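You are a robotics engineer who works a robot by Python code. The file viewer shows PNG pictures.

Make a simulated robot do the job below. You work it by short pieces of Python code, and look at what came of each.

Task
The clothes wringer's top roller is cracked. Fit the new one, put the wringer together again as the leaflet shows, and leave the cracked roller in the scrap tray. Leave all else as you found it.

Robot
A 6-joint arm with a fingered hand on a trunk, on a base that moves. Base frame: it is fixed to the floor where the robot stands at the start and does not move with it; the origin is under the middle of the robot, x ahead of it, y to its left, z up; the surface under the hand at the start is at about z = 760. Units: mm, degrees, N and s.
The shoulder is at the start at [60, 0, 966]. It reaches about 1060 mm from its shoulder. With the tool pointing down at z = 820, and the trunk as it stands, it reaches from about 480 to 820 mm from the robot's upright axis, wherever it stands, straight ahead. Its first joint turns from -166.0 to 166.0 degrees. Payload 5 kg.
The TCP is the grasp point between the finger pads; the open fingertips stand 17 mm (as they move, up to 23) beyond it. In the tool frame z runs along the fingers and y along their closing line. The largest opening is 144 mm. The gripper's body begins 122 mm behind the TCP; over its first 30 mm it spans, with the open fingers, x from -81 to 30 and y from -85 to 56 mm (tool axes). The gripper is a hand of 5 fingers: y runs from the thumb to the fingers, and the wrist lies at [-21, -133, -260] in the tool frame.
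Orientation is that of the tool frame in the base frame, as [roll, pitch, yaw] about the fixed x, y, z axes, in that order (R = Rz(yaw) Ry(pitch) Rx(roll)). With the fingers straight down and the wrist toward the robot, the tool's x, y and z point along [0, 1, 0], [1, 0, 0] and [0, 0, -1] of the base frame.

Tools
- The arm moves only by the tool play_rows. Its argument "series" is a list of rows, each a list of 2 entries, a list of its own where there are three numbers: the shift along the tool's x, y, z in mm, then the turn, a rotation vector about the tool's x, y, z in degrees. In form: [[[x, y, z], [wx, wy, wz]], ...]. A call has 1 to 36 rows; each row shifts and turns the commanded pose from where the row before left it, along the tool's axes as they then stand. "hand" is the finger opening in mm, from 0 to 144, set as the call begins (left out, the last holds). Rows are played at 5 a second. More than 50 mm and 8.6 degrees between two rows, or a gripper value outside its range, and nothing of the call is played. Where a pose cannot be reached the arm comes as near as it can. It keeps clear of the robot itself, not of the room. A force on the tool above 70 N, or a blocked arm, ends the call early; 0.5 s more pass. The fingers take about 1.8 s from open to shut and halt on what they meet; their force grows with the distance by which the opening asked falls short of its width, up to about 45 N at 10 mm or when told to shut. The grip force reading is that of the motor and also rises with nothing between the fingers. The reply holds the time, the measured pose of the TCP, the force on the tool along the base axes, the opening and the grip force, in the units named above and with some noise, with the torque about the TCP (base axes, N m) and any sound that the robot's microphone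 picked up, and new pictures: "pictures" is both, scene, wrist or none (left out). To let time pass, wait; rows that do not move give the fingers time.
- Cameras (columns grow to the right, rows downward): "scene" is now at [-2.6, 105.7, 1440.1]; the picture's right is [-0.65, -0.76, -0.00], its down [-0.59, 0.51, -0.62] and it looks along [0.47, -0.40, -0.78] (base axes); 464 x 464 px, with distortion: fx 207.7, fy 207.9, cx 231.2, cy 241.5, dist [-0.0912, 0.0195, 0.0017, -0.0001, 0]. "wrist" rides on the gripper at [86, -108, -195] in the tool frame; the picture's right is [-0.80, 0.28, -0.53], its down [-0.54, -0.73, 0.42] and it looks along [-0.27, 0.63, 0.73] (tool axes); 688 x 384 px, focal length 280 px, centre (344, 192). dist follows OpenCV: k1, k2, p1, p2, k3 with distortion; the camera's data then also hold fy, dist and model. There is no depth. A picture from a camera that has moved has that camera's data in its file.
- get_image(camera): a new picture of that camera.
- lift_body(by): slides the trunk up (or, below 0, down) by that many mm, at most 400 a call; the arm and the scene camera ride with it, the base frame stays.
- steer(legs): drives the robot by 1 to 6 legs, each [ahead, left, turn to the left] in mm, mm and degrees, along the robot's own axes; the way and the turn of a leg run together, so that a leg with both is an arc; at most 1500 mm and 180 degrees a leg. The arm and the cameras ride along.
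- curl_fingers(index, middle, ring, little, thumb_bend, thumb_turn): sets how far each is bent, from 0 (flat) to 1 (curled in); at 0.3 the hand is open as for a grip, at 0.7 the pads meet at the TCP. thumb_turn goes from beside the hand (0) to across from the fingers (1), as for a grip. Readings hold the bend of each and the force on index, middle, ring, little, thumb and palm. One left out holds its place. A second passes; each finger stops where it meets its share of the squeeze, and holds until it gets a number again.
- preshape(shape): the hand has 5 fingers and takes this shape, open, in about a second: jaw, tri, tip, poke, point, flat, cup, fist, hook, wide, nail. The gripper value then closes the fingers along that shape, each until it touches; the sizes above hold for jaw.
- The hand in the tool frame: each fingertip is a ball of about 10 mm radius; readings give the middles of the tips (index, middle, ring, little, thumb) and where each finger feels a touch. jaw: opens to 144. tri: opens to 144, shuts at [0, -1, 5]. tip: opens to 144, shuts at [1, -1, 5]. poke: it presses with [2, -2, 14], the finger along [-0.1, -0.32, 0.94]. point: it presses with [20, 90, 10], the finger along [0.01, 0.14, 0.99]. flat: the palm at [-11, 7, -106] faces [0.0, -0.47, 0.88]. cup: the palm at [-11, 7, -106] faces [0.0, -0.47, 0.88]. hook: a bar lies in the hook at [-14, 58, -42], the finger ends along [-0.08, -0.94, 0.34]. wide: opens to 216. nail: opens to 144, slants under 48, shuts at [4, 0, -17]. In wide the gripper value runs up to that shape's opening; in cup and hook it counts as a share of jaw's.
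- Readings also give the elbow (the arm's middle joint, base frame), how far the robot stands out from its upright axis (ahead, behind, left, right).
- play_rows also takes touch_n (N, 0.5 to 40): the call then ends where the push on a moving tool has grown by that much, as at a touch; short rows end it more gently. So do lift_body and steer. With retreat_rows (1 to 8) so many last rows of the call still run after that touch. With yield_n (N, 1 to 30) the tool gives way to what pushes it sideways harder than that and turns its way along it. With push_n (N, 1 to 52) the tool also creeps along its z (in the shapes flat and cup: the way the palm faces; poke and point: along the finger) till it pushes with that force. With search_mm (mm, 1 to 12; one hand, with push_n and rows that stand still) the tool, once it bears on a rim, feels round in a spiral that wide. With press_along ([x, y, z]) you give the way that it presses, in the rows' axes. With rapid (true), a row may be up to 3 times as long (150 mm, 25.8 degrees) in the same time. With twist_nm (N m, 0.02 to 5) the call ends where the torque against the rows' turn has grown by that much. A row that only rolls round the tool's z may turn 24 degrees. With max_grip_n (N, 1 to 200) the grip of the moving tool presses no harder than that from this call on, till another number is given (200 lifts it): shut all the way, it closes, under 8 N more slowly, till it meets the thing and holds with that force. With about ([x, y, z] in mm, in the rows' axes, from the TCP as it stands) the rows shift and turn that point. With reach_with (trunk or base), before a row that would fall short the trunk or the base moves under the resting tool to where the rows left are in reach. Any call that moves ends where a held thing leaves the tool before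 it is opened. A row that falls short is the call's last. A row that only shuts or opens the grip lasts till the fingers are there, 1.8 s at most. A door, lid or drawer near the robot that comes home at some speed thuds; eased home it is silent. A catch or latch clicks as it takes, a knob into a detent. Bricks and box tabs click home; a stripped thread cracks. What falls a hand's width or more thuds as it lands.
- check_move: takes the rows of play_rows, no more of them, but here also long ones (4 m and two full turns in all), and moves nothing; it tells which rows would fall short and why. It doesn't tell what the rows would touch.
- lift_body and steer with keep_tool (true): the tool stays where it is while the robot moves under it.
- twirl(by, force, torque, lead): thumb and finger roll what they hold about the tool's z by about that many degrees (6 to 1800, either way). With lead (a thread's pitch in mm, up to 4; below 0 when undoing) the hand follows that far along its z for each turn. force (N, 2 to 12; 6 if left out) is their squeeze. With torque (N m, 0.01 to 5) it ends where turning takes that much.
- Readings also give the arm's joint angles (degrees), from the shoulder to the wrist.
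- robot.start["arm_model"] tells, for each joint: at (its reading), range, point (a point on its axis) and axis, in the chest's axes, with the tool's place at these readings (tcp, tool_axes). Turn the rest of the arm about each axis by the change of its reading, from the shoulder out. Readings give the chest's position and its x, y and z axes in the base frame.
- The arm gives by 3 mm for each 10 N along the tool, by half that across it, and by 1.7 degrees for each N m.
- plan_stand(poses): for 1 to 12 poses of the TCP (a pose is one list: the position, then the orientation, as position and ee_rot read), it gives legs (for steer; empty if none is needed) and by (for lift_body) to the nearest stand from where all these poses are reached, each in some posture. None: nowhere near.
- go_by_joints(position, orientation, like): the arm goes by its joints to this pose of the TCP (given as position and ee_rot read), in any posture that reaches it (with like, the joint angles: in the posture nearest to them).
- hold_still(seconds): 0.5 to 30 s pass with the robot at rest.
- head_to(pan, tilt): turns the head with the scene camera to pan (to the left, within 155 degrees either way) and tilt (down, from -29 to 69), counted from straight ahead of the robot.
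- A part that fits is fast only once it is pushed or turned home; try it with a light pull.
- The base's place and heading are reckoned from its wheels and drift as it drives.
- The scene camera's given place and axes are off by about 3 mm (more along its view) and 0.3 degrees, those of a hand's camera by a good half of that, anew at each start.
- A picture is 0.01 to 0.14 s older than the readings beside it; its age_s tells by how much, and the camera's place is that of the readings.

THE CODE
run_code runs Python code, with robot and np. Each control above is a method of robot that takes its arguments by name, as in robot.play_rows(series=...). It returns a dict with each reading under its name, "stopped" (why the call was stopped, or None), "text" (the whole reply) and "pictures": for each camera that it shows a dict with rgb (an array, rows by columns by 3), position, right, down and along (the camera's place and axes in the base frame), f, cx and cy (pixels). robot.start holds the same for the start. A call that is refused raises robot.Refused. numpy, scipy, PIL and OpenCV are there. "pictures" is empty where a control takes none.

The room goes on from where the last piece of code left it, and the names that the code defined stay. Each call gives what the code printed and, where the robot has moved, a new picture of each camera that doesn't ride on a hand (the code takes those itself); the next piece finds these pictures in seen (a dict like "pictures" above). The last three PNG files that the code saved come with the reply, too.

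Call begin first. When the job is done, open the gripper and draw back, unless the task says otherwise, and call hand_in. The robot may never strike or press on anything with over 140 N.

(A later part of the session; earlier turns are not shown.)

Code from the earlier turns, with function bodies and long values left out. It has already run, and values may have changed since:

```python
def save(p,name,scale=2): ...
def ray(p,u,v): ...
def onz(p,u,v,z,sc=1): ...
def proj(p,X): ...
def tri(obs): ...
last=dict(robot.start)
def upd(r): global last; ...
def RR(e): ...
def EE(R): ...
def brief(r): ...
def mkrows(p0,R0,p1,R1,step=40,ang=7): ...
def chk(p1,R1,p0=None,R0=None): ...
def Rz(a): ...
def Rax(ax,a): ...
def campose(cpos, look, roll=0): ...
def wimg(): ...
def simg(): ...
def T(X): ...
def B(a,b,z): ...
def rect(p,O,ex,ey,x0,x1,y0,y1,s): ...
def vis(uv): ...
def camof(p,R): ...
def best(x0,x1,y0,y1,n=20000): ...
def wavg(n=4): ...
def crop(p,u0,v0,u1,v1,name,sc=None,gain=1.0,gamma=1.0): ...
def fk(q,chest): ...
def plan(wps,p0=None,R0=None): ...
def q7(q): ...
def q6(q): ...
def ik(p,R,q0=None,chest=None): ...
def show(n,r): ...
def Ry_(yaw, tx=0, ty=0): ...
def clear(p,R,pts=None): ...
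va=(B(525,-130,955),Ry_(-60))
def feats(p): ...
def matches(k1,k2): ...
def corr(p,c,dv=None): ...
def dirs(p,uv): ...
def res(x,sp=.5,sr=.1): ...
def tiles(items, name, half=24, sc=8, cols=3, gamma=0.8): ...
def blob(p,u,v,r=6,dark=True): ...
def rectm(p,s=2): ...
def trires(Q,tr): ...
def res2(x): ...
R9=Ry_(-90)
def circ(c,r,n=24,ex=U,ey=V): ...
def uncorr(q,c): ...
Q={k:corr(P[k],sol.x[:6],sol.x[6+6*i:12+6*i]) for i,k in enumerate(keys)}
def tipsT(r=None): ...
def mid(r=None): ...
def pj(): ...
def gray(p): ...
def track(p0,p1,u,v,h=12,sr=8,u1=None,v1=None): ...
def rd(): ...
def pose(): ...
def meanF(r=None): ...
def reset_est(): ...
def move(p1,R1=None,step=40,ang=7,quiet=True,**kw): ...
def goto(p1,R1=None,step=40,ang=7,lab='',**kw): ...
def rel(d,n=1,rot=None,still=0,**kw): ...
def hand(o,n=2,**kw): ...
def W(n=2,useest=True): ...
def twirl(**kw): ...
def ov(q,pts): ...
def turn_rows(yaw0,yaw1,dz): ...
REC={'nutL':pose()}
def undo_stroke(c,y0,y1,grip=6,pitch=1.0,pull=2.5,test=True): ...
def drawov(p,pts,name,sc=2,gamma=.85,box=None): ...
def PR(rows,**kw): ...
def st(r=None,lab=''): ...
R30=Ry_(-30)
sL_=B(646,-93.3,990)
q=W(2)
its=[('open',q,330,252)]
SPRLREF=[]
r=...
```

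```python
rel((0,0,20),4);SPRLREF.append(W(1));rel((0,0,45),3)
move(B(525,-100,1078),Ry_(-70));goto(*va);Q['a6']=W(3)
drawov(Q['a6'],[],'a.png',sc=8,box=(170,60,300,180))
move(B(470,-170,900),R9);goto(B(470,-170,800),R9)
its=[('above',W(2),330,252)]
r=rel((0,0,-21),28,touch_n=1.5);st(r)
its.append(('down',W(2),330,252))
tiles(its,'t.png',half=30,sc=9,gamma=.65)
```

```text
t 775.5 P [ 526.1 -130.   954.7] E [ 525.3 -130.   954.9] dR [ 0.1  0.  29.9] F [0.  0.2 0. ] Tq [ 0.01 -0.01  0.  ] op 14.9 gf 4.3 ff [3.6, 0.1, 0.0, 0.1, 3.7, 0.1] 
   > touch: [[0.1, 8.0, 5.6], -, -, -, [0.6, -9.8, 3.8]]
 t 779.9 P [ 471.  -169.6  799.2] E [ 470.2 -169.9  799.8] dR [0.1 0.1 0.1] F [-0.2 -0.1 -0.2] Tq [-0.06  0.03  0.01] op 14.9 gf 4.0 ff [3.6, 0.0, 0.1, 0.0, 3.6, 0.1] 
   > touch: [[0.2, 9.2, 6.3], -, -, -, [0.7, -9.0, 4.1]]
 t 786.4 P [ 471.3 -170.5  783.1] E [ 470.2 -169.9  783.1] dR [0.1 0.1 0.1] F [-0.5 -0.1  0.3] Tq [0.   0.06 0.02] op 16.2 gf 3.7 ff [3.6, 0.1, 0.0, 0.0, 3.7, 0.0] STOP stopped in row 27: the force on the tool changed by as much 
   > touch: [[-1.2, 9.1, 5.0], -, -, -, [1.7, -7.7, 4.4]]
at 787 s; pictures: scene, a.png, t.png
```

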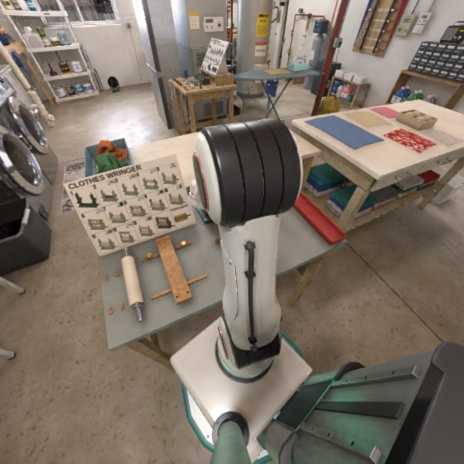

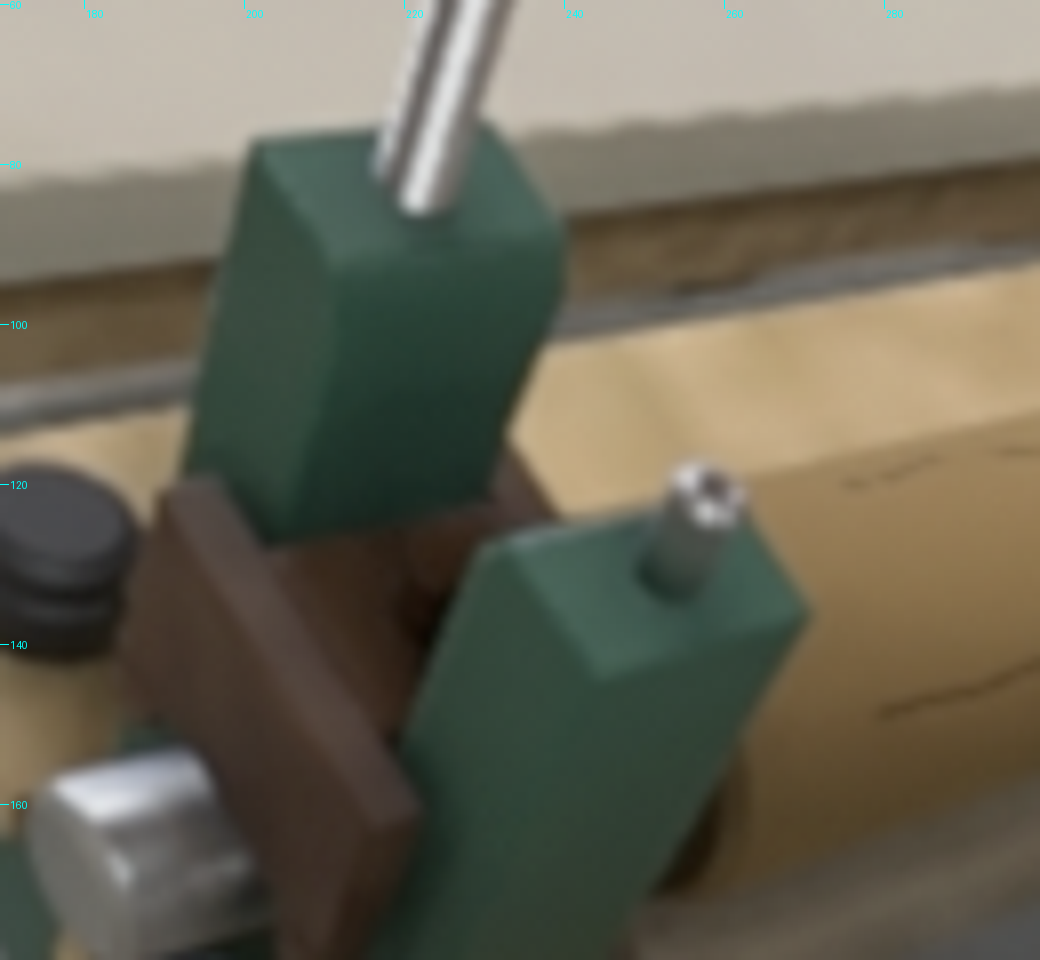

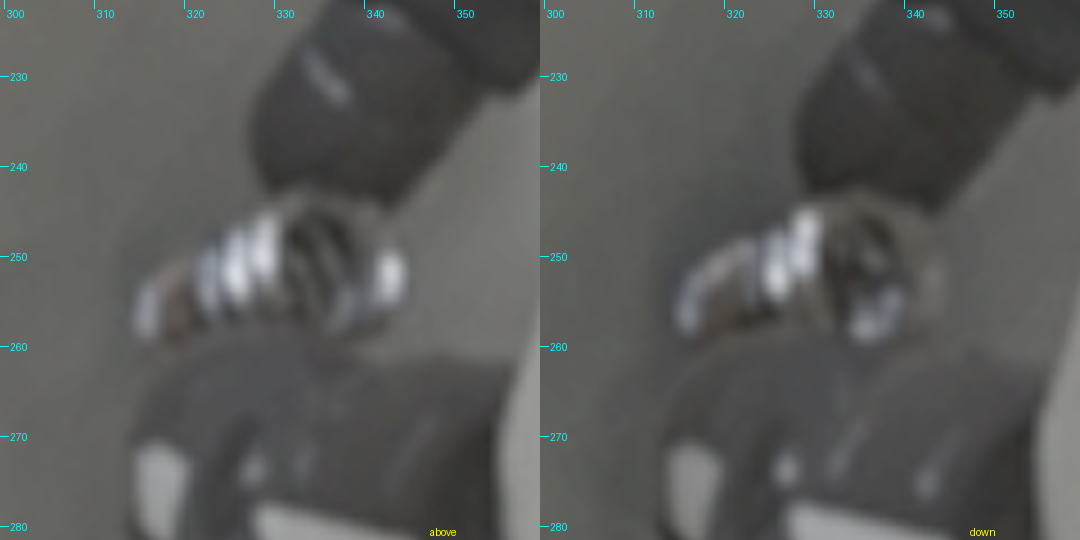

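```python
REC['sprLpark']=pose();Q['sprLp0']=its[1][1]
rel((0,0,-.3),1);hand(0,2,max_grip_n=2)
hand(24,1);its=[('24',W(1),330,252)]
hand(32,1);its.append(('32',W(2),330,252));Q['sprLp1']=its[-1][1]
rel((0,0,30),4);its.append(('up',W(2),320,258));Q['sprLp2']=its[-1][1]
move(B(480,-250,1075),R9);move(B(640,-345,1075),R9);goto(B(647.5,-353.2,1060),R9)
goto(B(647.5,-353.2,1015),R9,step=8,touch_n=3)
q=W(2);sR_=B(647.5,-352.5,990)
its.append(('1015',q,325,255,proj(q,np.r_[[sR_],circ(sR_,8)])))
goto(B(647.5,-353.2,989),R9,step=6,touch_n=3)
q=W(2);its.append(('989',q,330,252));Q['sprR0']=q
its.append(('L ref',Q['sprL0'],330,252))
tiles(its,'t.png',half=30,sc=8,gamma=.65)
```

```text
t 799.9 P [ 647.4 -352.4 1060.2] E [ 647.5 -353.  1060. ] dR [0.1 0.  0.1] F [-0.6 -0.2 -0.2] Tq [-0.03  0.    0.  ] op 28.0 gf 0.1 ff [0.0, 0.0, 0.1, 0.0, 0.1, 0.1] 
 t 802.1 P [ 647.6 -353.5 1014.6] E [ 647.5 -353.3 1014.9] dR [0.1 0.  0.1] F [0.5 0.2 0. ] Tq [ 0.01 -0.02 -0.01] op 28.0 gf 0.0 ff [0.1, 0.1, 0.0, 0.0, 0.0, 0.0] 
 t 804.2 P [ 647.1 -353.2  990.1] E [ 647.4 -353.2  989.2] dR [0.1 0.  0.1] F [-0.7  0.3 -0.2] Tq [ 0.01  0.   -0.01] op 28.0 gf 0.1 ff [0.0, 0.1, 0.0, 0.0, 0.0, 0.1]
at 805 s; pictures: scene, t.png
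```

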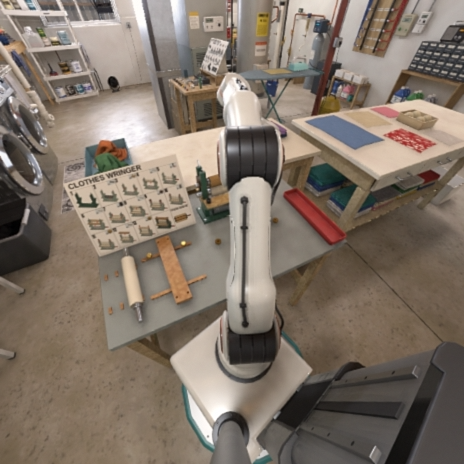

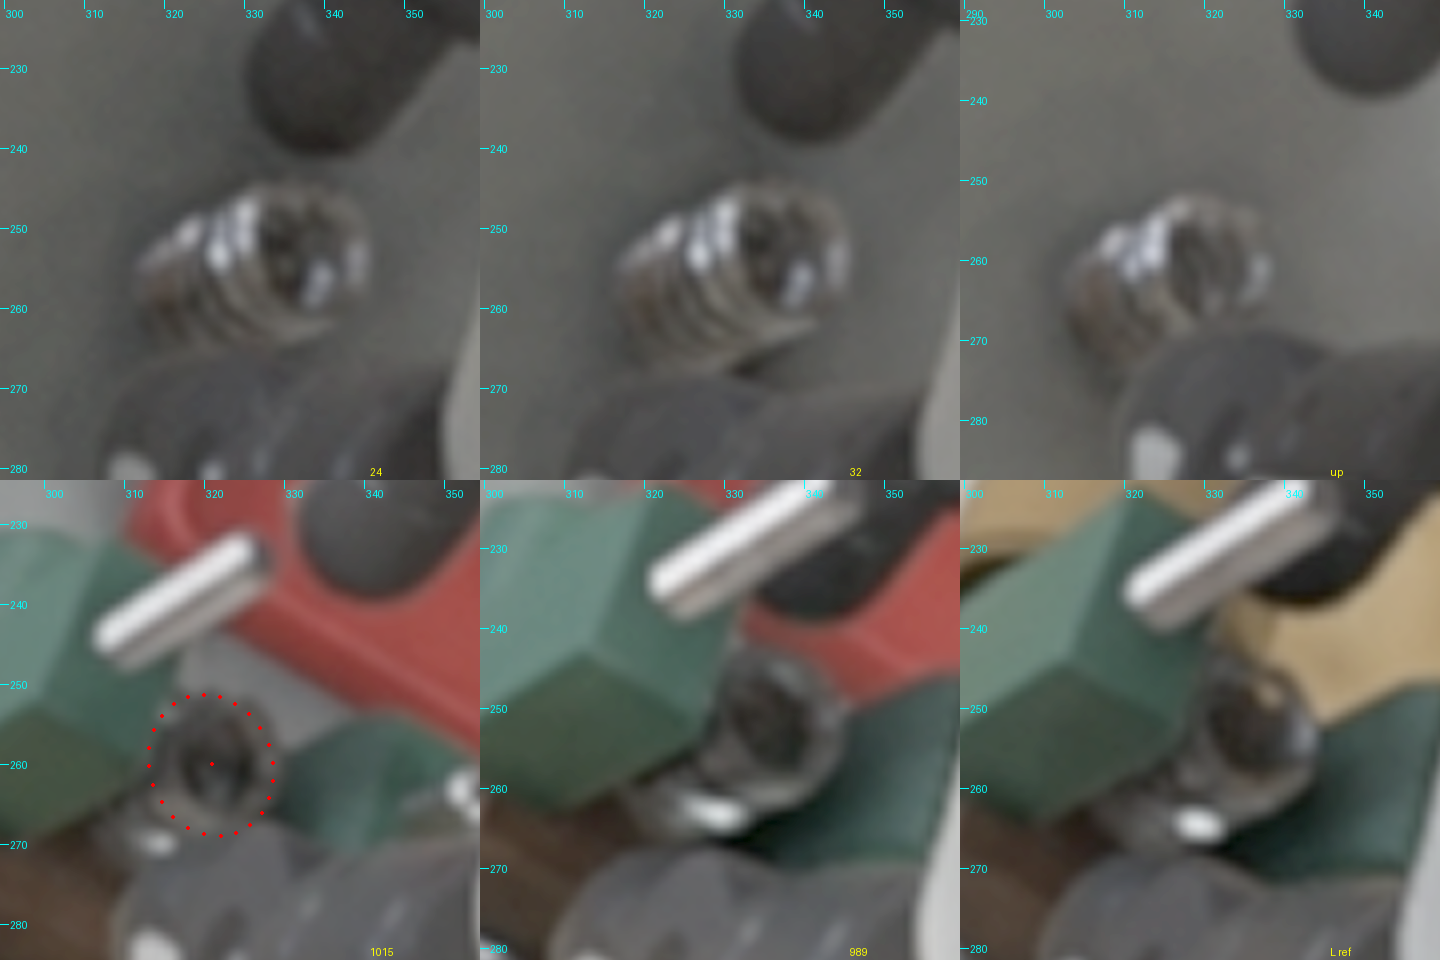

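```python
rel((0,-.5,0),1)
hand(0,1,max_grip_n=4);hand(0,3);st();REC['sprR']=pose()
its=[('shut',W(2),330,252)];Q['sprR1']=its[0][1]
SPRRREF=[]
for i in range(4):
    r=rel((0,0,6),3,still=2,touch_n=4);SPRRREF.append(W(1))
    if r['stopped']: break
st();its.append(('up',SPRRREF[-1],330,252))
assert not r['stopped'] and last['finger forces'][0]>1.5
rel((0,0,20),4);SPRRREF.append(W(1));rel((0,0,45),3)
move(B(470,-265,1078),R9);goto(B(470,-265,798),R9)
its.append(('above',W(2),330,252))
r=rel((0,0,-19),26,touch_n=1.5);st(r)
its.append(('down',W(2),330,252))
tiles(its,'t.png',half=30,sc=6,gamma=.65,cols=4)
```

```text
t 807.2 P [ 647.  -353.2  990.4] E [ 647.3 -353.6  989.4] dR [0.1 0.  0.1] F [-0.2  0.4 -0. ] Tq [0.02 0.01 0.02] op 13.8 gf 4.3 ff [3.7, 0.0, 0.0, 0.1, 3.8, 0.0] 
   > touch: [[0.0, 8.9, 5.3], -, -, -, [0.6, -8.8, 4.6]]
 t 813.9 P [ 646.7 -353.6 1012.3] E [ 647.2 -353.5 1013. ] dR [0.1 0.  0.1] F [ 0.   0.5 -0.2] Tq [-0.01 -0.    0.01] op 13.4 gf 4.7 ff [3.8, 0.0, 0.0, 0.0, 3.8, 0.1] 
   > touch: [[0.0, 8.5, 6.2], -, -, -, [-0.2, -9.2, 3.9]]
 t 821.2 P [ 471.2 -265.6  797.2] E [ 470.3 -265.2  797.8] dR [-0.1 -0.2 -0.1] F [-1.  -0.1  0.6] Tq [-0.    0.05 -0.03] op 13.4 gf 3.4 ff [3.6, 0.1, 0.0, 0.0, 3.7, 0.0] 
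   > touch: [[0.0, 9.6, 5.7], -, -, -, [0.9, -9.8, 4.0]]
 t 827.3 P [ 470.4 -264.4  781.6] E [ 470.3 -265.2  781.6] dR [-0.1 -0.2 -0.1] F [-0.7 -0.2  0.4] Tq [ 0.   -0.05 -0.01] op 13.5 gf 4.5 ff [3.8, 0.0, 0.0, 0.0, 3.9, 0.1] STOP stopped in row 25: the force on the tool changed by as much 
   > touch: [[0.1, 9.0, 5.9], -, -, -, [-0.4, -9.3, 4.0]]
at 828 s; pictures: scene, t.png
```

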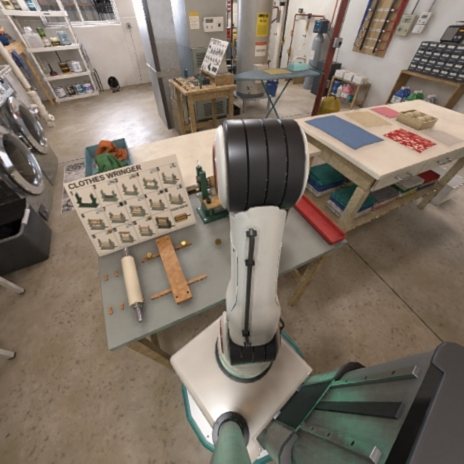

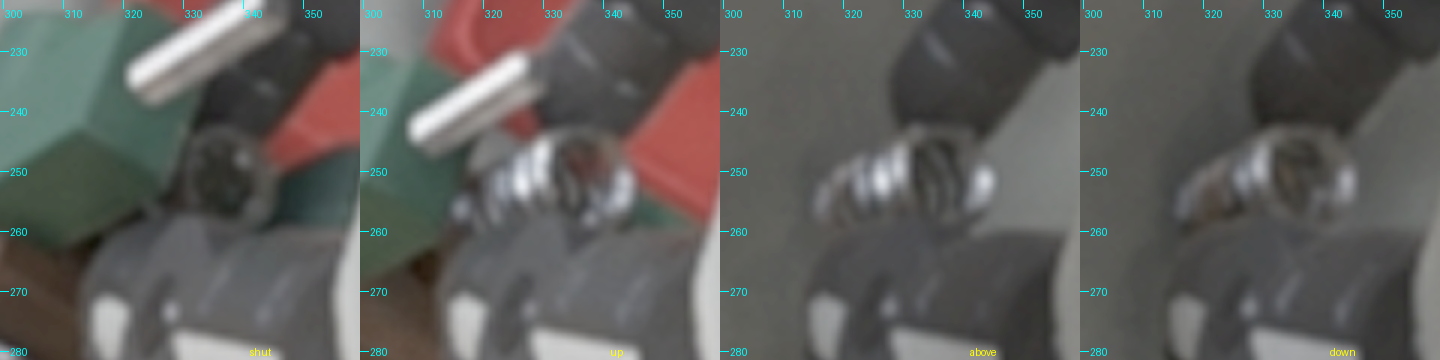

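```python
REC['sprRpark']=pose();Q['sprRp0']=its[-1][1]
hand(0,2,max_grip_n=2)
hand(24,1)
hand(32,1);its=[('32',W(2),330,252)];Q['sprRp1']=its[-1][1]
rel((0,0,30),4);its.append(('up',W(2),320,258));Q['sprRp2']=its[-1][1]
move(B(470,-265,840));move(B(385,-230,840))
upd(robot.preshape(shape='nail'))
for o in (46,36):
    hand(o,1);goto(B(385,-230,780),R9)
    r=rel((0,0,-25),25,touch_n=3);st(r);print(r['fingertips'][0],r['fingertips'][4])
    r=rel((0,0,-1.2),1,still=2);st(r);print(r['fingertips'][0],r['fingertips'][4])
    its.append((str(o),W(1),340,250))
    rel((0,0,15),2)
tiles(its,'t.png',half=45,sc=4,gamma=.65,cols=4)
qs=Q['s2']
for n,(u,v) in dict(rubA=(352,468),rubB=(693,661),endA=(215,402),endB=(772,683)).items(): print(n,T(onz(qs,u,v,785,2)))
```

```text
t 838.9 P [ 385.7 -230.6  779.5] E [ 385.2 -230.2  779.9] dR [ 0.2  0.2 -0.1] F [0.2 0.5 0.2] Tq [ 0.01 -0.03  0.01] op 43.7 gf 0.0 ff [0.0, 0.0, 0.1, 0.0, 0.0, 0.0] 
 t 844.3 P [ 384.2 -230.1  756.3] E [ 385.  -230.1  755.2] dR [ 0.1  0.1 -0.1] F [-0.7 -1.1  0.5] Tq [ 0.04 -0.01 -0.01] op 43.7 gf 0.0 ff [0.0, 0.1, 0.1, 0.0, 0.1, 0.1] 
[2.6, 32.9, -15.6] [1.9, -34.3, -18.3]
 t 845.2 P [ 384.9 -231.5  756.1] E [ 385.  -230.4  754.4] dR [ 0.1  0.1 -0.1] F [-0.4  0.2  1. ] Tq [-0.02  0.01  0.05] op 44.5 gf 0.0 ff [0.8, 0.0, 0.1, 0.1, 0.1, 0.0] 
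   > touch: [[6.4, 28.5, -6.0], -, -, -, -]
[2.6, 32.9, -15.6] [1.9, -34.3, -18.3]
 t 848.3 P [ 383.2 -230.5  778.6] E [ 384.7 -230.1  779.8] dR [-0.1 -0.3  0.4] F [ 0.2 -0.6 -0.2] Tq [-0.01 -0.03  0.03] op 37.3 gf 0.0 ff [0.0, 0.1, 0.0, 0.1, 0.0, 0.1] 
 t 853.6 P [ 384.7 -231.5  754.6] E [ 384.7 -230.3  754.8] dR [-0.1 -0.2  0.1] F [-0.7 -0.5  0.3] Tq [-0.06  0.    0.02] op 37.3 gf 0.1 ff [0.2, 0.0, 0.1, 0.0, 0.2, 0.1] 
[3.2, 27.8, -16.3] [3.3, -29.7, -18.0]
 t 854.3 P [ 384.9 -231.8  754.4] E [ 384.8 -230.5  753.6] dR [-0.2 -0.2  0.1] F [-0.6 -0.3  2.9] Tq [-0.07 -0.03 -0.01] op 36.6 gf 0.0 ff [3.0, 0.0, 0.0, 0.0, 0.1, 0.0] 
   > touch: [[8.2, 23.2, -5.8], -, -, -, -]
[3.2, 27.8, -16.3] [3.3, -29.7, -18.0]
rubA [528.69 279.62 785.  ]
rubB [326.3  286.58 785.  ]
endA [589.33 281.73 785.  ]
endB [270.65 277.22 785.  ]
at 855 s; pictures: scene, t.png
```

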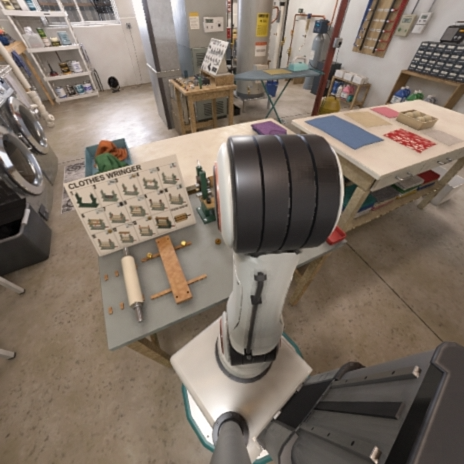

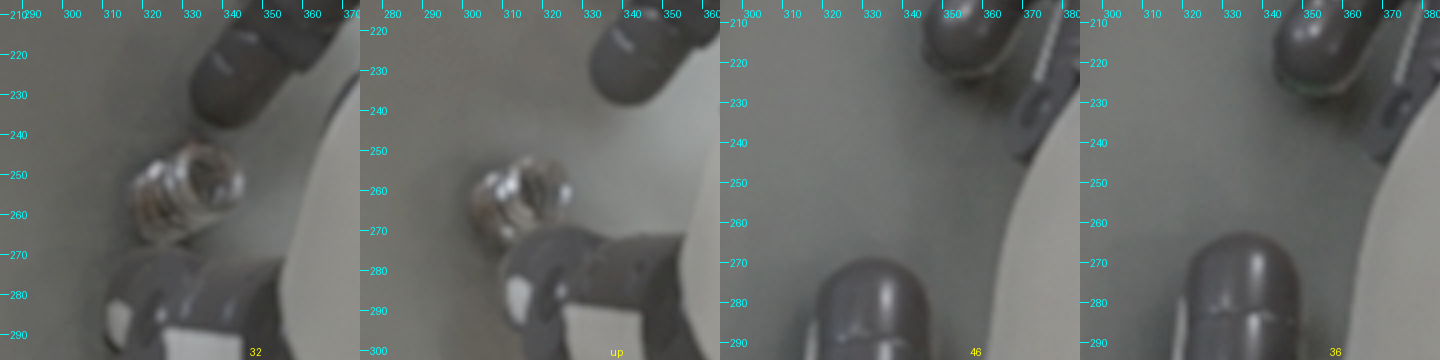

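```python
rel((0,0,70),2)
upd(robot.preshape(shape='tip'));hand(42,1)
move(B(480,-120,1075),R9);goto(B(646.3,-93.3,1060),R9)
goto(B(646.3,-93.3,990),R9,step=8,touch_n=3)
q=W(3);Q['blkL_a']=q
def blockpts(a,b,z): return [B(a+da,b+db,z) for da in np.linspace(-19,19,7) for db in(-17.5,-12.5,12.5,17.5)]+list(circ(B(a,b,z+6),5,10))
drawov(q,blockpts(646.3,-93.2,967),'a.png',sc=9,box=(270,200,380,300),gamma=.6)
r=rel((0,0,-22),22,touch_n=2);st(r);print(tipsT()[[0,4]])
q=W(3);Q['blkL_b']=q
drawov(q,blockpts(646.3,-93.2,967),'b.png',sc=9,box=(280,200,390,300),gamma=.6)
```

```text
t 865.1 P [ 645.3  -93.2 1060.1] E [ 646.   -93.3 1060. ] dR [ 0.1  0.2 -0.3] F [-0.2  0.5 -1. ] Tq [-0.02  0.04 -0.02] op 41.8 gf 0.1 ff [0.0, 0.0, 0.0, 0.0, 0.1, 0.0] 
 t 868.3 P [645.2 -93.4 989.3] E [646.  -93.3 989.8] dR [ 0.1  0.2 -0.3] F [-0.4 -0.   1. ] Tq [ 0.   -0.01 -0.02] op 41.8 gf 0.1 ff [0.0, 0.1, 0.0, 0.0, 0.0, 0.1] 
 t 872.4 P [646.8 -93.7 977.9] E [646.  -93.3 977.9] dR [ 0.1  0.2 -0.3] F [ 0.4 -1.2  0.3] Tq [ 0.    0.03 -0.02] op 41.8 gf 0.0 ff [0.1, 1.2, 0.0, 0.1, 0.0, 0.0] STOP stopped in row 14: the force on the tool changed by as much 
   > touch: [-, [-17.1, 7.3, -34.8], -, -, -]
[[ 646.1  -124.98  971.65]
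 [ 647.05  -60.69  974.06]]
at 873 s; pictures: scene, a.png, b.png
```

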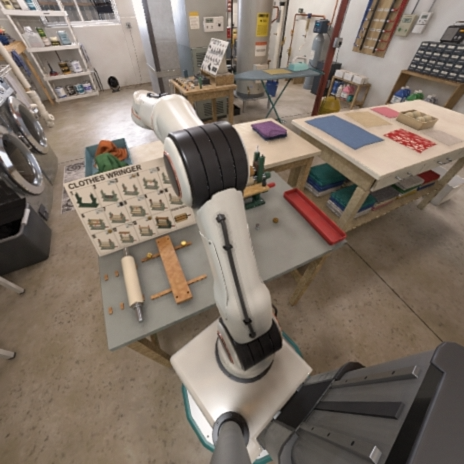

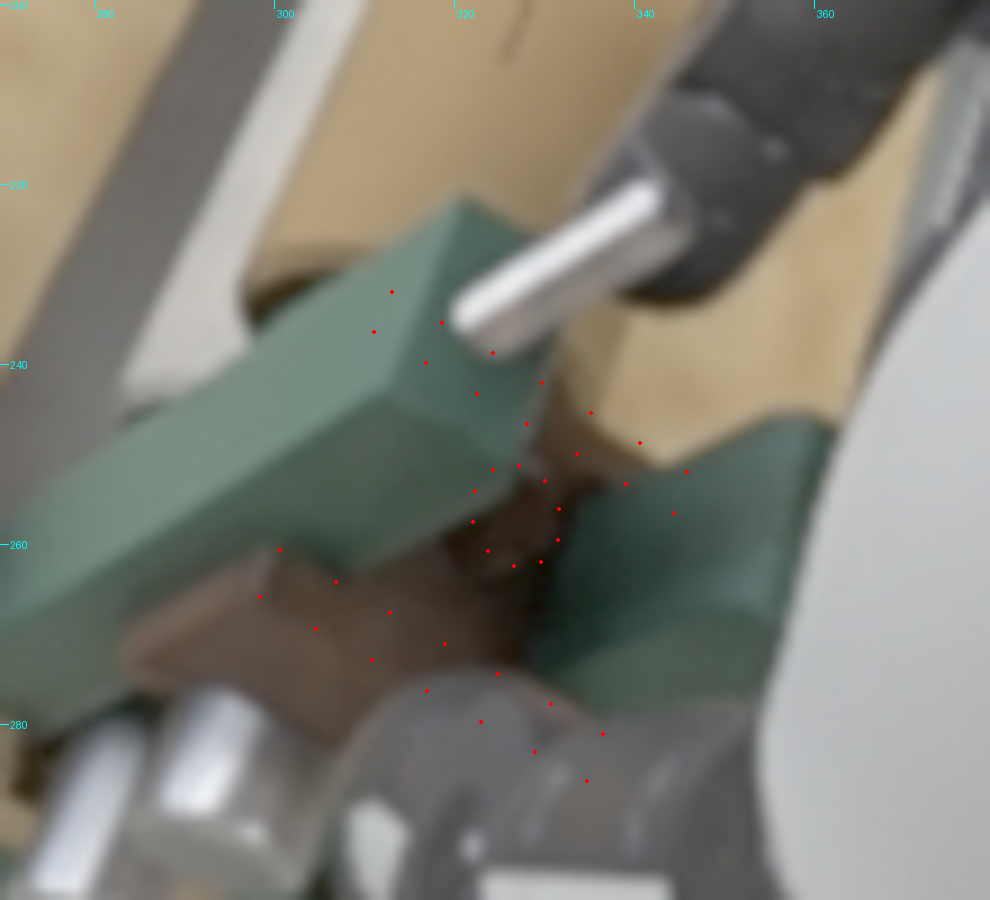

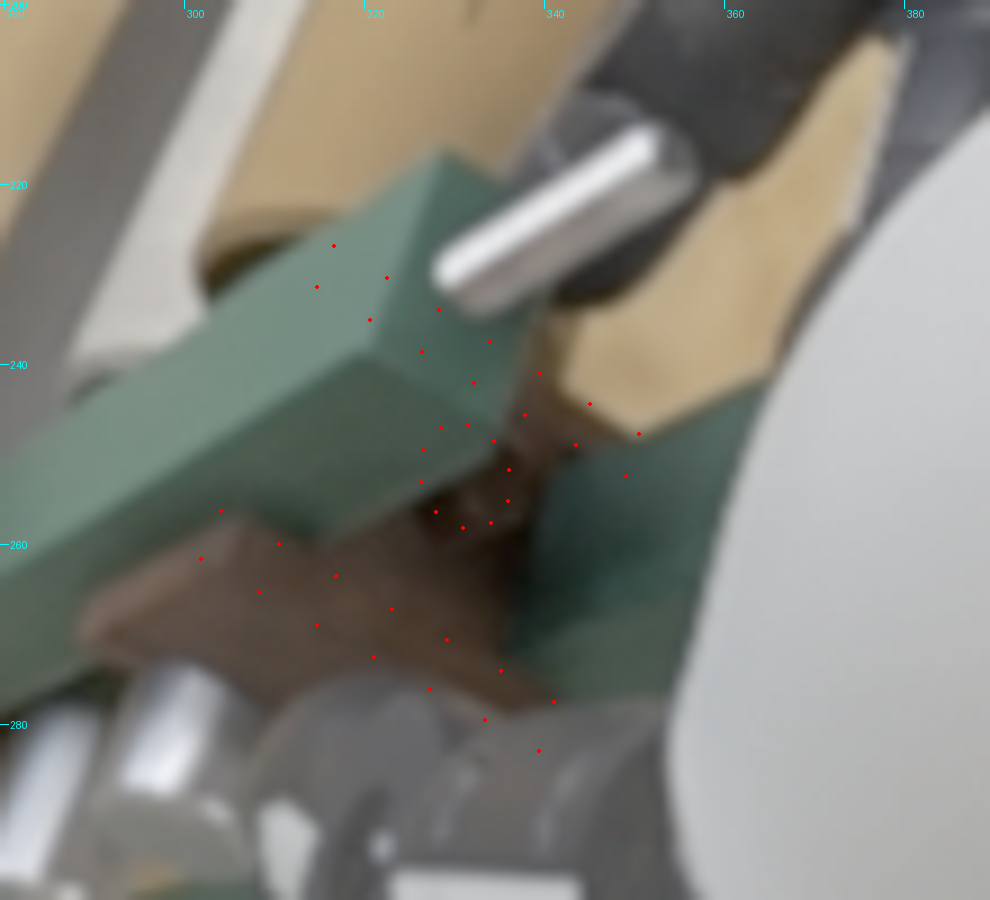

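```python
rel((0,0,30),4);rel((0,0,60),3)
upd(robot.preshape(shape='tri'));hand(43,1);print(last['fingertips'])
goto(B(645.3,-93.3,1060),R9)
goto(B(645.3,-93.3,990),R9,step=8,touch_n=3)
r=rel((0,0,-24),24,touch_n=2);st(r);print(tipsT()[[0,1,4]])
r=rel((0,0,-1),1,still=3);st(r)
q=W(3);Q['blkL_c']=q
drawov(q,blockpts(646.3,-93.2,967),'b.png',sc=9,box=(280,200,390,300),gamma=.6)
```

```text
[[12.5, 31.0, 5.9], [-12.6, 30.8, 6.2], [-35.3, -10.1, -79.5], [-50.8, -11.1, -86.8], [0.3, -33.0, 4.2]]
 t 879.4 P [ 645.3  -92.6 1059.4] E [ 645.3  -93.2 1059.9] dR [ 0.  -0.2  0.3] F [-0.2  0.5 -0.1] Tq [-0.02  0.01 -0.02] op 42.3 gf 0.1 ff [0.0, 0.0, 0.0, 0.0, 0.0, 0.0] 
 t 882.7 P [645.  -93.6 990.7] E [645.2 -93.4 990.2] dR [ 0.  -0.2  0.3] F [-1.   0.2  0. ] Tq [ 0.01 -0.02  0.02] op 42.3 gf 0.0 ff [0.1, 0.0, 0.0, 0.1, 0.1, 0.0] 
 t 887.8 P [645.7 -93.8 970. ] E [645.2 -93.4 970. ] dR [-0.1 -0.2  0.3] F [-0.1  0.3  0.4] Tq [-0.02  0.01  0.03] op 42.7 gf 0.0 ff [0.7, 0.0, 0.0, 0.0, 0.0, 0.0] STOP stopped in row 23: the force on the tool changed by as much 
   > touch: [[6.1, 32.5, 17.4], -, -, -, -]
[[ 658.55 -124.82  964.9 ]
 [ 633.26 -124.66  963.81]
 [ 645.82  -60.79  965.74]]
 t 889.0 P [645.9 -93.3 969.5] E [645.4 -93.3 969. ] dR [-0.2 -0.3  0.3] F [-0.1 -0.5  2.1] Tq [-0.07 -0.03  0.  ] op 42.8 gf 0.0 ff [2.0, 0.0, 0.1, 0.1, 0.1, 0.0] 
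   > touch: [[6.6, 34.2, 16.7], -, -, -, -]
at 890 s; pictures: scene, b.png
```

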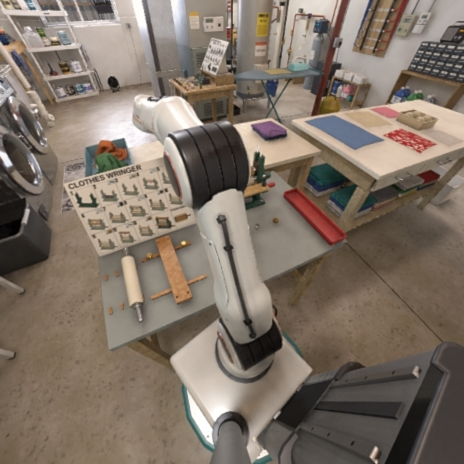

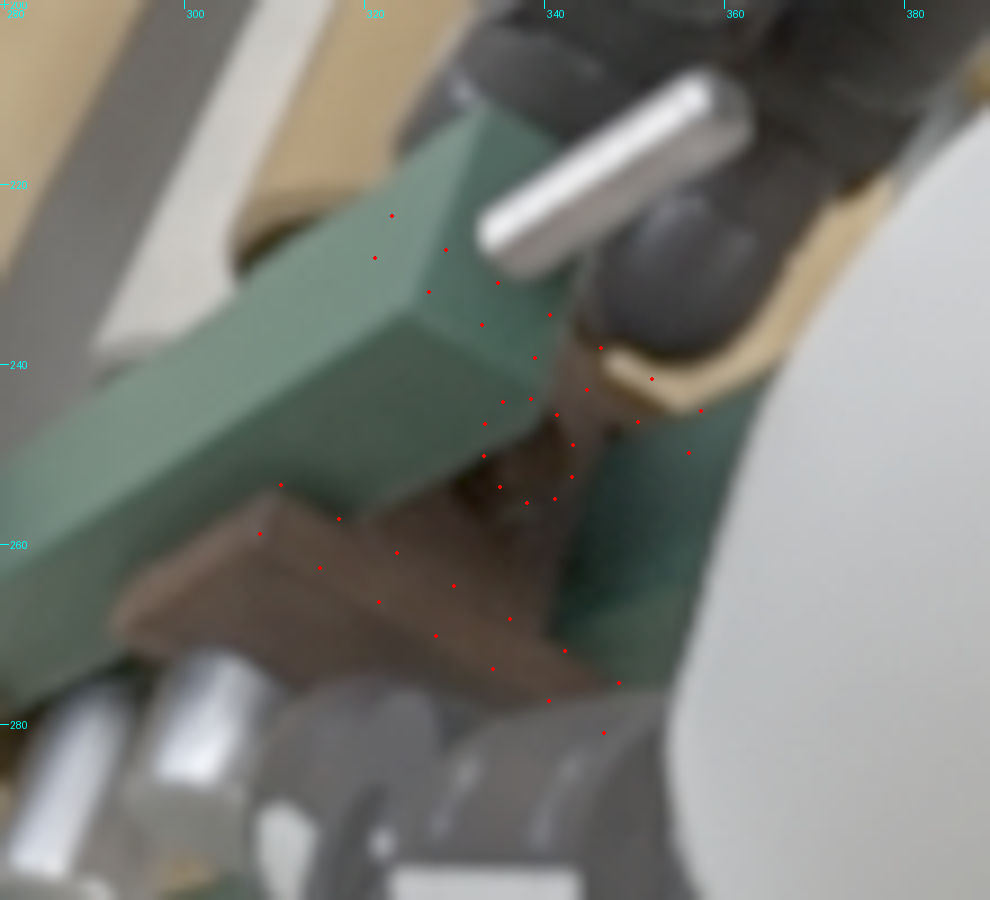

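```python
rel((.6,0,1.5),1)
hand(36,1);st();print(last['fingertips'])
r=rel((0,0,-6),8,touch_n=2);st(r);print(tipsT()[[0,1,4]])
q=W(3);Q['blkL_d']=q
drawov(q,[],'b.png',sc=9,box=(280,200,390,300),gamma=.6)
```

```text
t 891.6 P [646.2 -92.6 970.4] E [646.1 -93.1 970.5] dR [-0.2 -0.1  0.1] F [-0.2  0.   0.4] Tq [-0.04  0.03  0.  ] op 35.8 gf 0.0 ff [0.0, 0.1, 0.0, 0.1, 0.1, 0.0] 
[[12.3, 29.2, 6.7], [-12.8, 28.5, 5.4], [-35.6, -9.6, -79.0], [-51.0, -12.3, -87.8], [-0.3, -28.2, 4.2]]
 t 893.1 P [645.8 -93.3 969.7] E [646.1 -93.1 969.7] dR [-0.3 -0.1  0.1] F [ 0.1 -0.5 -0.9] Tq [-0.01 -0.03  0.  ] op 35.9 gf 0.0 ff [0.2, 0.1, 0.0, 0.0, 0.0, 0.1] STOP stopped in row 5: the force on the tool changed by as much a
[[ 659.22 -121.35  964.87]
 [ 633.02 -121.89  964.43]
 [ 645.52  -63.87  965.35]]
at 894 s; pictures: scene, b.png
```

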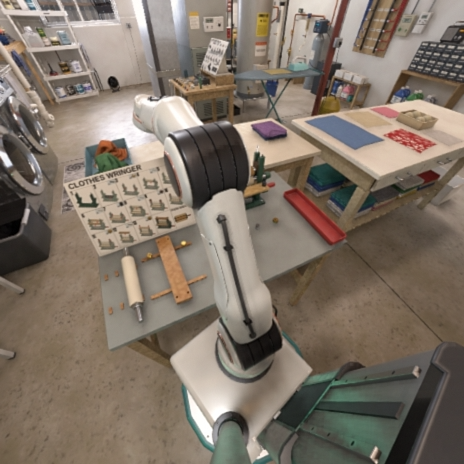

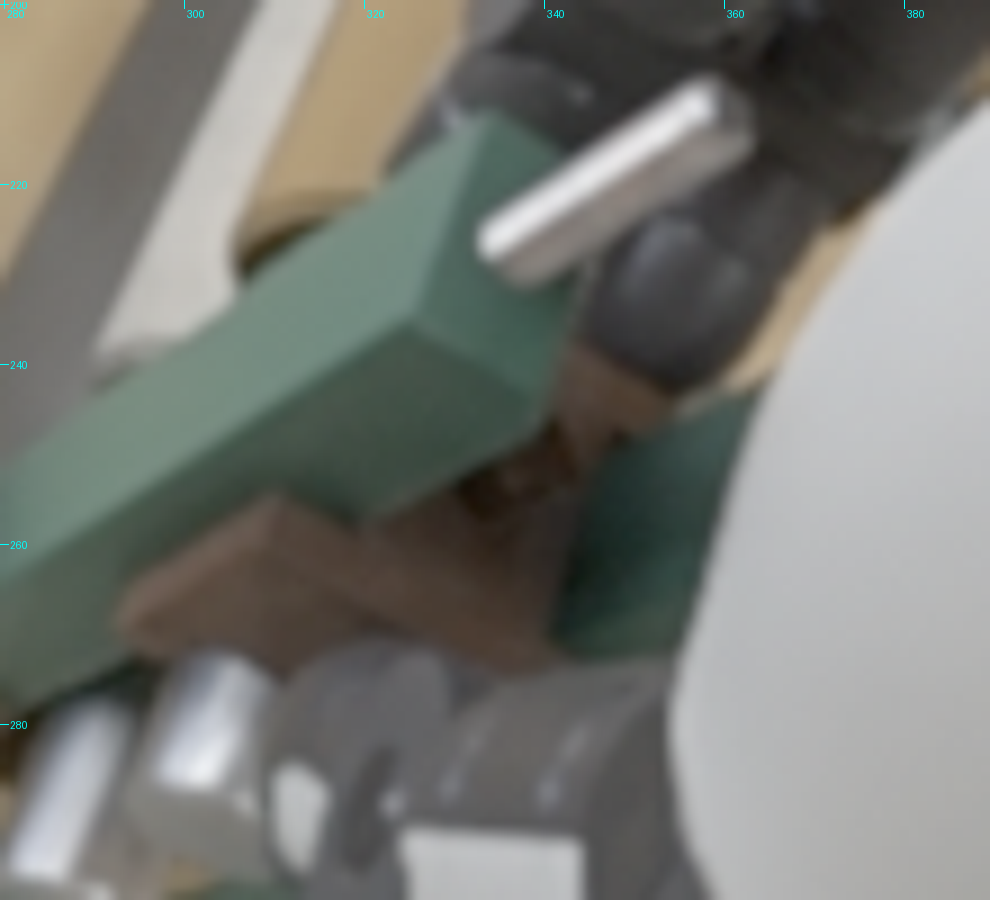

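```python
hand(0,1,max_grip_n=3);hand(0,3);st();print(last['fingertips'])
def touchT():
    p,R=rd();return [T(p+R@np.array(t)).round(1) if (t is not None and not isinstance(t,str)) else None for t in last['touch']]
print(last['touch'],touchT())
q=W(3);Q['blkL_e']=q
drawov(q,[],'b.png',sc=9,box=(280,200,390,300),gamma=.6)
```

```text
t 895.9 P [645.9 -93.3 969.8] E [646.1 -93.1 969.7] dR [-0.3 -0.1  0.1] F [-0.3  0.4  0.4] Tq [ 0.02 -0.   -0.01] op 30.3 gf 3.0 ff [1.0, 1.8, 0.0, 0.0, 3.1, 0.0] 
   > touch: [[12.0, 18.3, 6.4], [-12.4, 17.4, 6.0], -, -, [0.2, -18.4, 4.9]]
[[12.0, 27.4, 6.7], [-13.4, 25.3, 5.7], [-35.1, -9.4, -85.9], [-51.7, -9.4, -94.2], [0.4, -26.2, 5.2]]
[[12.0, 18.3, 6.4], [-12.4, 17.4, 6.0], None, None, [0.2, -18.4, 4.9]] [array([ 657.9, -111.6,  963.5]), array([ 633.5, -110.8,  963.9]), None, None, array([646. , -74.9, 964.8])]
at 897 s; pictures: scene, b.png
```

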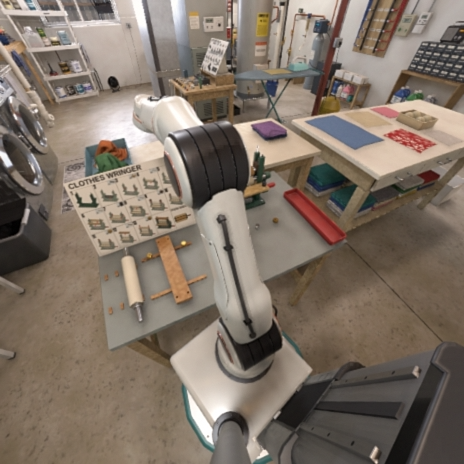

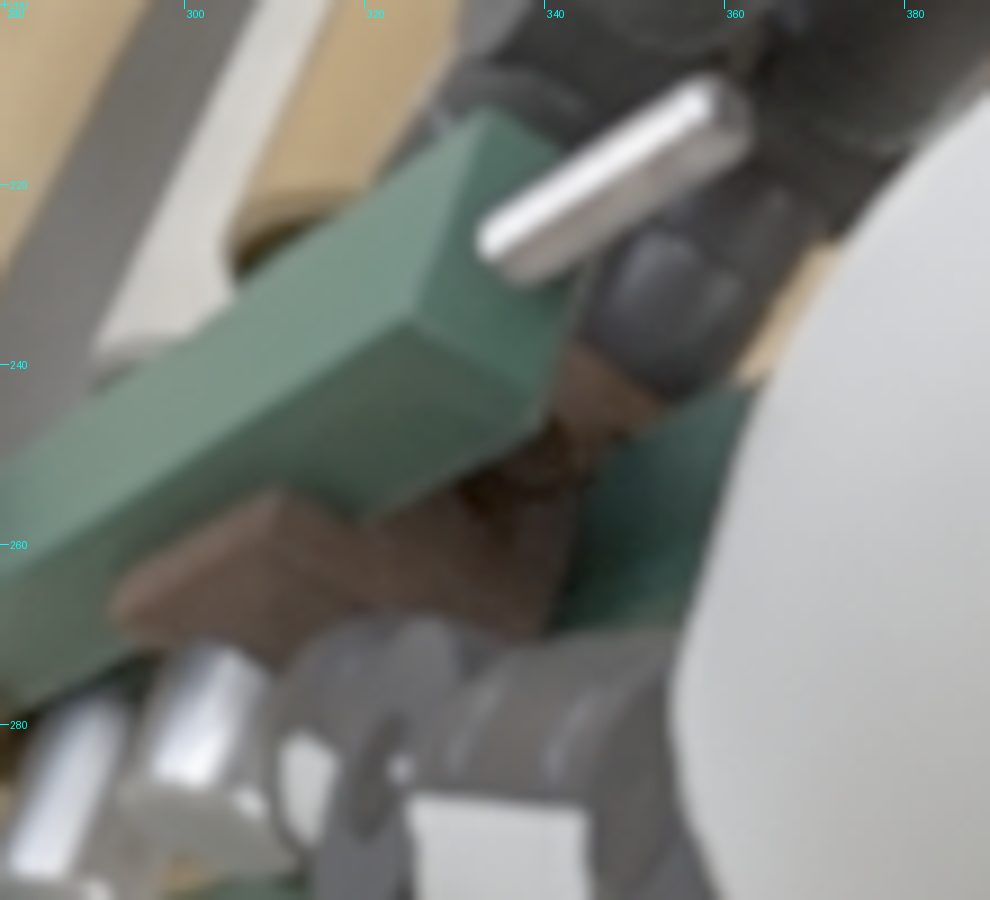

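```python
hand(0,4,max_grip_n=8);st();REC['blkL']=pose()
BLKLREF=[W(2)]
for d in (3,5,8,10,12):
    r=rel((0,0,d),max(2,d//2),still=2,touch_n=4);st();BLKLREF.append(W(2))
    if r['stopped'] or last['finger forces'][4]<2: break
tiles([(str(i),q,330,252) for i,q in enumerate(BLKLREF)],'t.png',half=48,sc=5,gamma=.6)
```

```text
t 897.7 P [645.8 -93.3 969.6] E [646.1 -93.1 969.7] dR [-0.3 -0.1  0.1] F [-0.3  0.3  0. ] Tq [-0.    0.01  0.02] op 31.4 gf 7.5 ff [3.1, 4.1, 0.0, 0.0, 7.4, 0.0] 
   > touch: [[12.4, 17.9, 5.2], [-11.9, 16.6, 6.0], -, -, [-0.6, -18.1, 4.2]]
 t 899.3 P [645.7 -92.5 973.3] E [646.  -93.  972.9] dR [-0.3 -0.1  0.1] F [-0.5  0.1 -0.3] Tq [-0.   -0.02 -0.02] op 30.7 gf 8.0 ff [3.3, 4.1, 0.0, 0.0, 7.2, 0.0] 
   > touch: [[11.7, 17.9, 5.3], [-12.1, 17.1, 6.7], -, -, [-0.2, -16.8, 3.8]]
 t 900.9 P [646.1 -94.2 976.7] E [646.  -93.2 977.6] dR [-0.3 -0.1  0.1] F [-0.4 -0.1 -0.2] Tq [-0.04 -0.02  0.  ] op 30.7 gf 8.8 ff [3.4, 4.3, 0.0, 0.0, 7.2, 0.0] 
   > touch: [[12.0, 17.7, 5.4], [-11.6, 16.6, 6.5], -, -, [0.2, -17.2, 4.1]]
 t 902.9 P [645.8 -93.3 986.4] E [646.  -93.3 985.8] dR [-0.2 -0.1  0.1] F [-0.2 -0.2 -0.1] Tq [-0.03  0.02  0.  ] op 30.4 gf 7.6 ff [3.0, 4.4, 0.1, 0.0, 7.4, 0.0] 
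   > touch: [[12.0, 18.1, 4.5], [-11.9, 16.9, 6.7], -, -, [-0.1, -18.6, 4.1]]
 t 905.2 P [646.  -93.3 995.5] E [646.  -93.3 995.7] dR [-0.2 -0.1  0.1] F [-0.4 -0.3  0.1] Tq [-0.01 -0.02  0.02] op 30.3 gf 8.4 ff [3.4, 4.2, 0.0, 0.1, 7.4, 0.0] 
   > touch: [[12.2, 17.8, 4.9], [-12.2, 16.5, 6.4], -, -, [-0.4, -18.0, 4.4]]
 t 907.7 P [ 645.9  -92.9 1007.7] E [ 646.   -93.2 1007.7] dR [-0.3 -0.1  0.1] F [-0.2 -0.4 -0.6] Tq [-0.01  0.01 -0.02] op 29.8 gf 8.6 ff [3.1, 4.3, 0.2, 0.0, 7.5, 0.1] 
   > touch: [[12.7, 17.9, 4.6], [-12.4, 16.9, 5.5], -, -, [-0.4, -18.1, 5.4]]
at 908 s; pictures: scene, t.png
```

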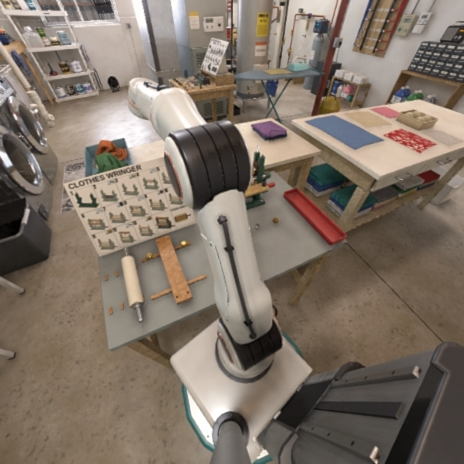

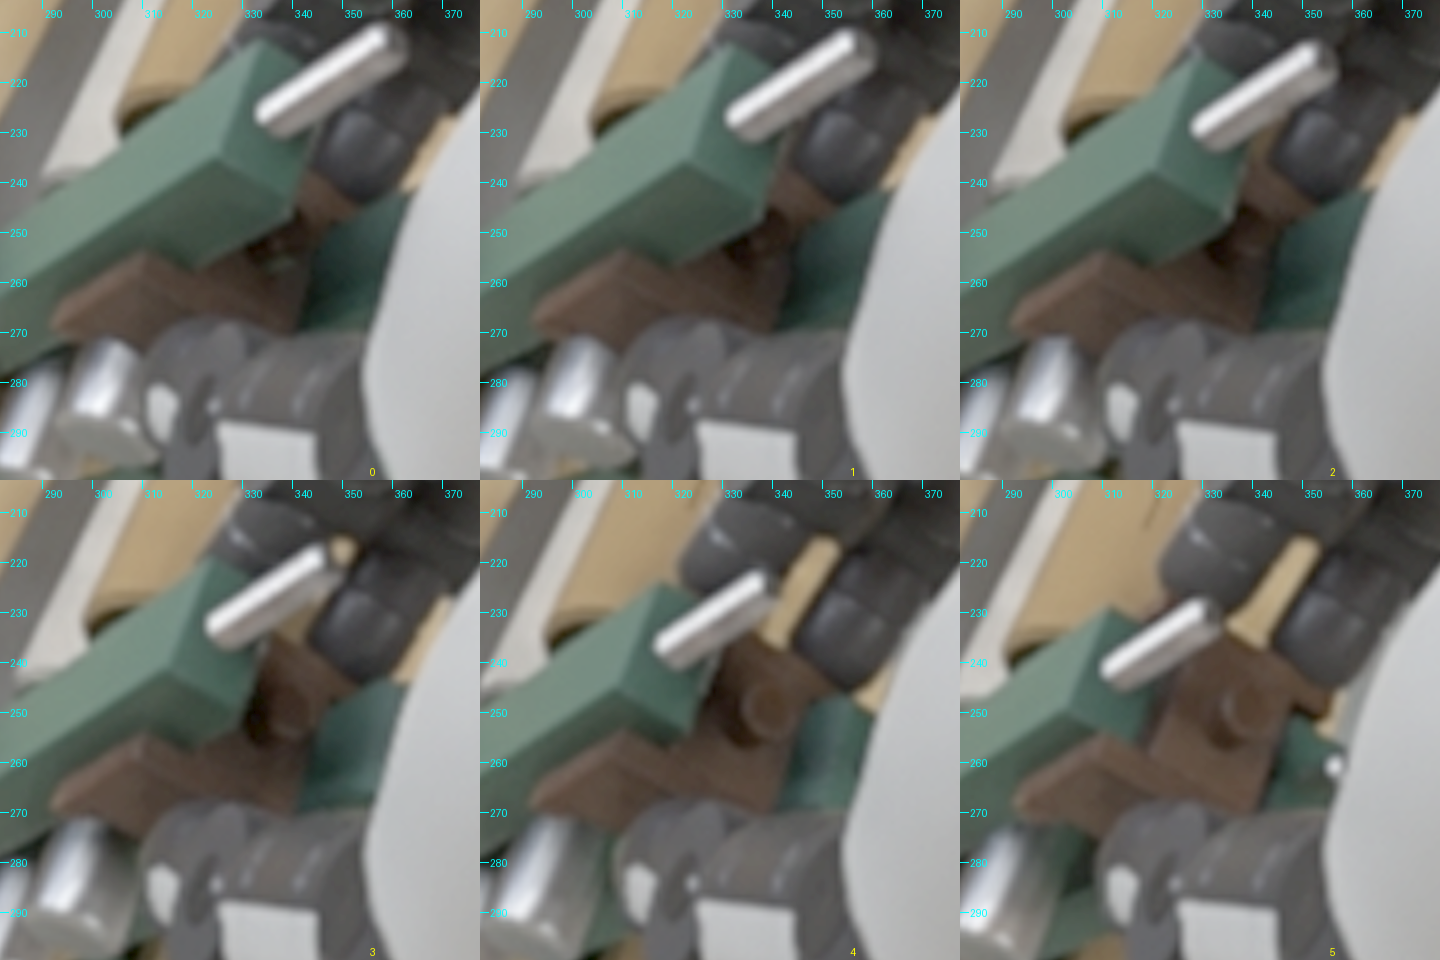

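```python
for d in (14,12,10,20):
    r=rel((0,0,d),d//2,still=2,touch_n=4);BLKLREF.append(W(2))
    if r['stopped'] or last['finger forces'][4]<2: break
st()
assert not r['stopped'] and last['finger forces'][4]>2
rel((0,0,28),3)
move(B(390,-170,1090),R9);goto(B(390,-170,815),R9)
its=[(str(i),q,330,252) for i,q in enumerate(BLKLREF[6:])]
its.append(('above',W(2),330,252))
r=rel((0,0,-24),30,touch_n=2);st(r)
its.append(('down',W(2),330,252))
tiles(its,'t.png',half=48,sc=5,gamma=.6)
```

```text
t 918.7 P [ 645.7  -93.4 1063.9] E [ 646.1  -93.1 1063.7] dR [-0.2 -0.1  0.1] F [ 0.2 -0.2 -0. ] Tq [ 0.   -0.01  0.02] op 29.4 gf 8.1 ff [3.5, 3.9, 0.1, 0.0, 7.5, 0.0] 
   > touch: [[11.9, 17.9, 6.7], [-12.6, 16.9, 6.4], -, -, [0.3, -17.2, 5.0]]
 t 924.9 P [ 390.8 -171.3  814.7] E [ 390.2 -170.4  814.9] dR [ 0.   0.1 -0.1] F [-0.1  0.2 -0.1] Tq [-0.01  0.01 -0.01] op 31.6 gf 7.5 ff [3.9, 3.5, 0.0, 0.1, 7.5, 0.0] 
   > touch: [[13.4, 17.5, 5.4], [-11.4, 17.3, 6.5], -, -, [0.3, -18.4, 4.0]]
 t 931.0 P [ 389.8 -171.9  797.3] E [ 390.2 -170.4  797.3] dR [-0.1  0.1 -0.1] F [-0.6  0.2  0.5] Tq [-0.01 -0.   -0.03] op 31.6 gf 8.1 ff [3.7, 4.3, 0.0, 0.1, 8.0, 0.0] STOP stopped in row 25: the force on the tool changed by as much 
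   > touch: [[12.5, 16.1, 5.2], [-12.2, 16.2, 5.4], -, -, [0.1, -18.2, 4.0]]
at 932 s; pictures: scene, t.png
```

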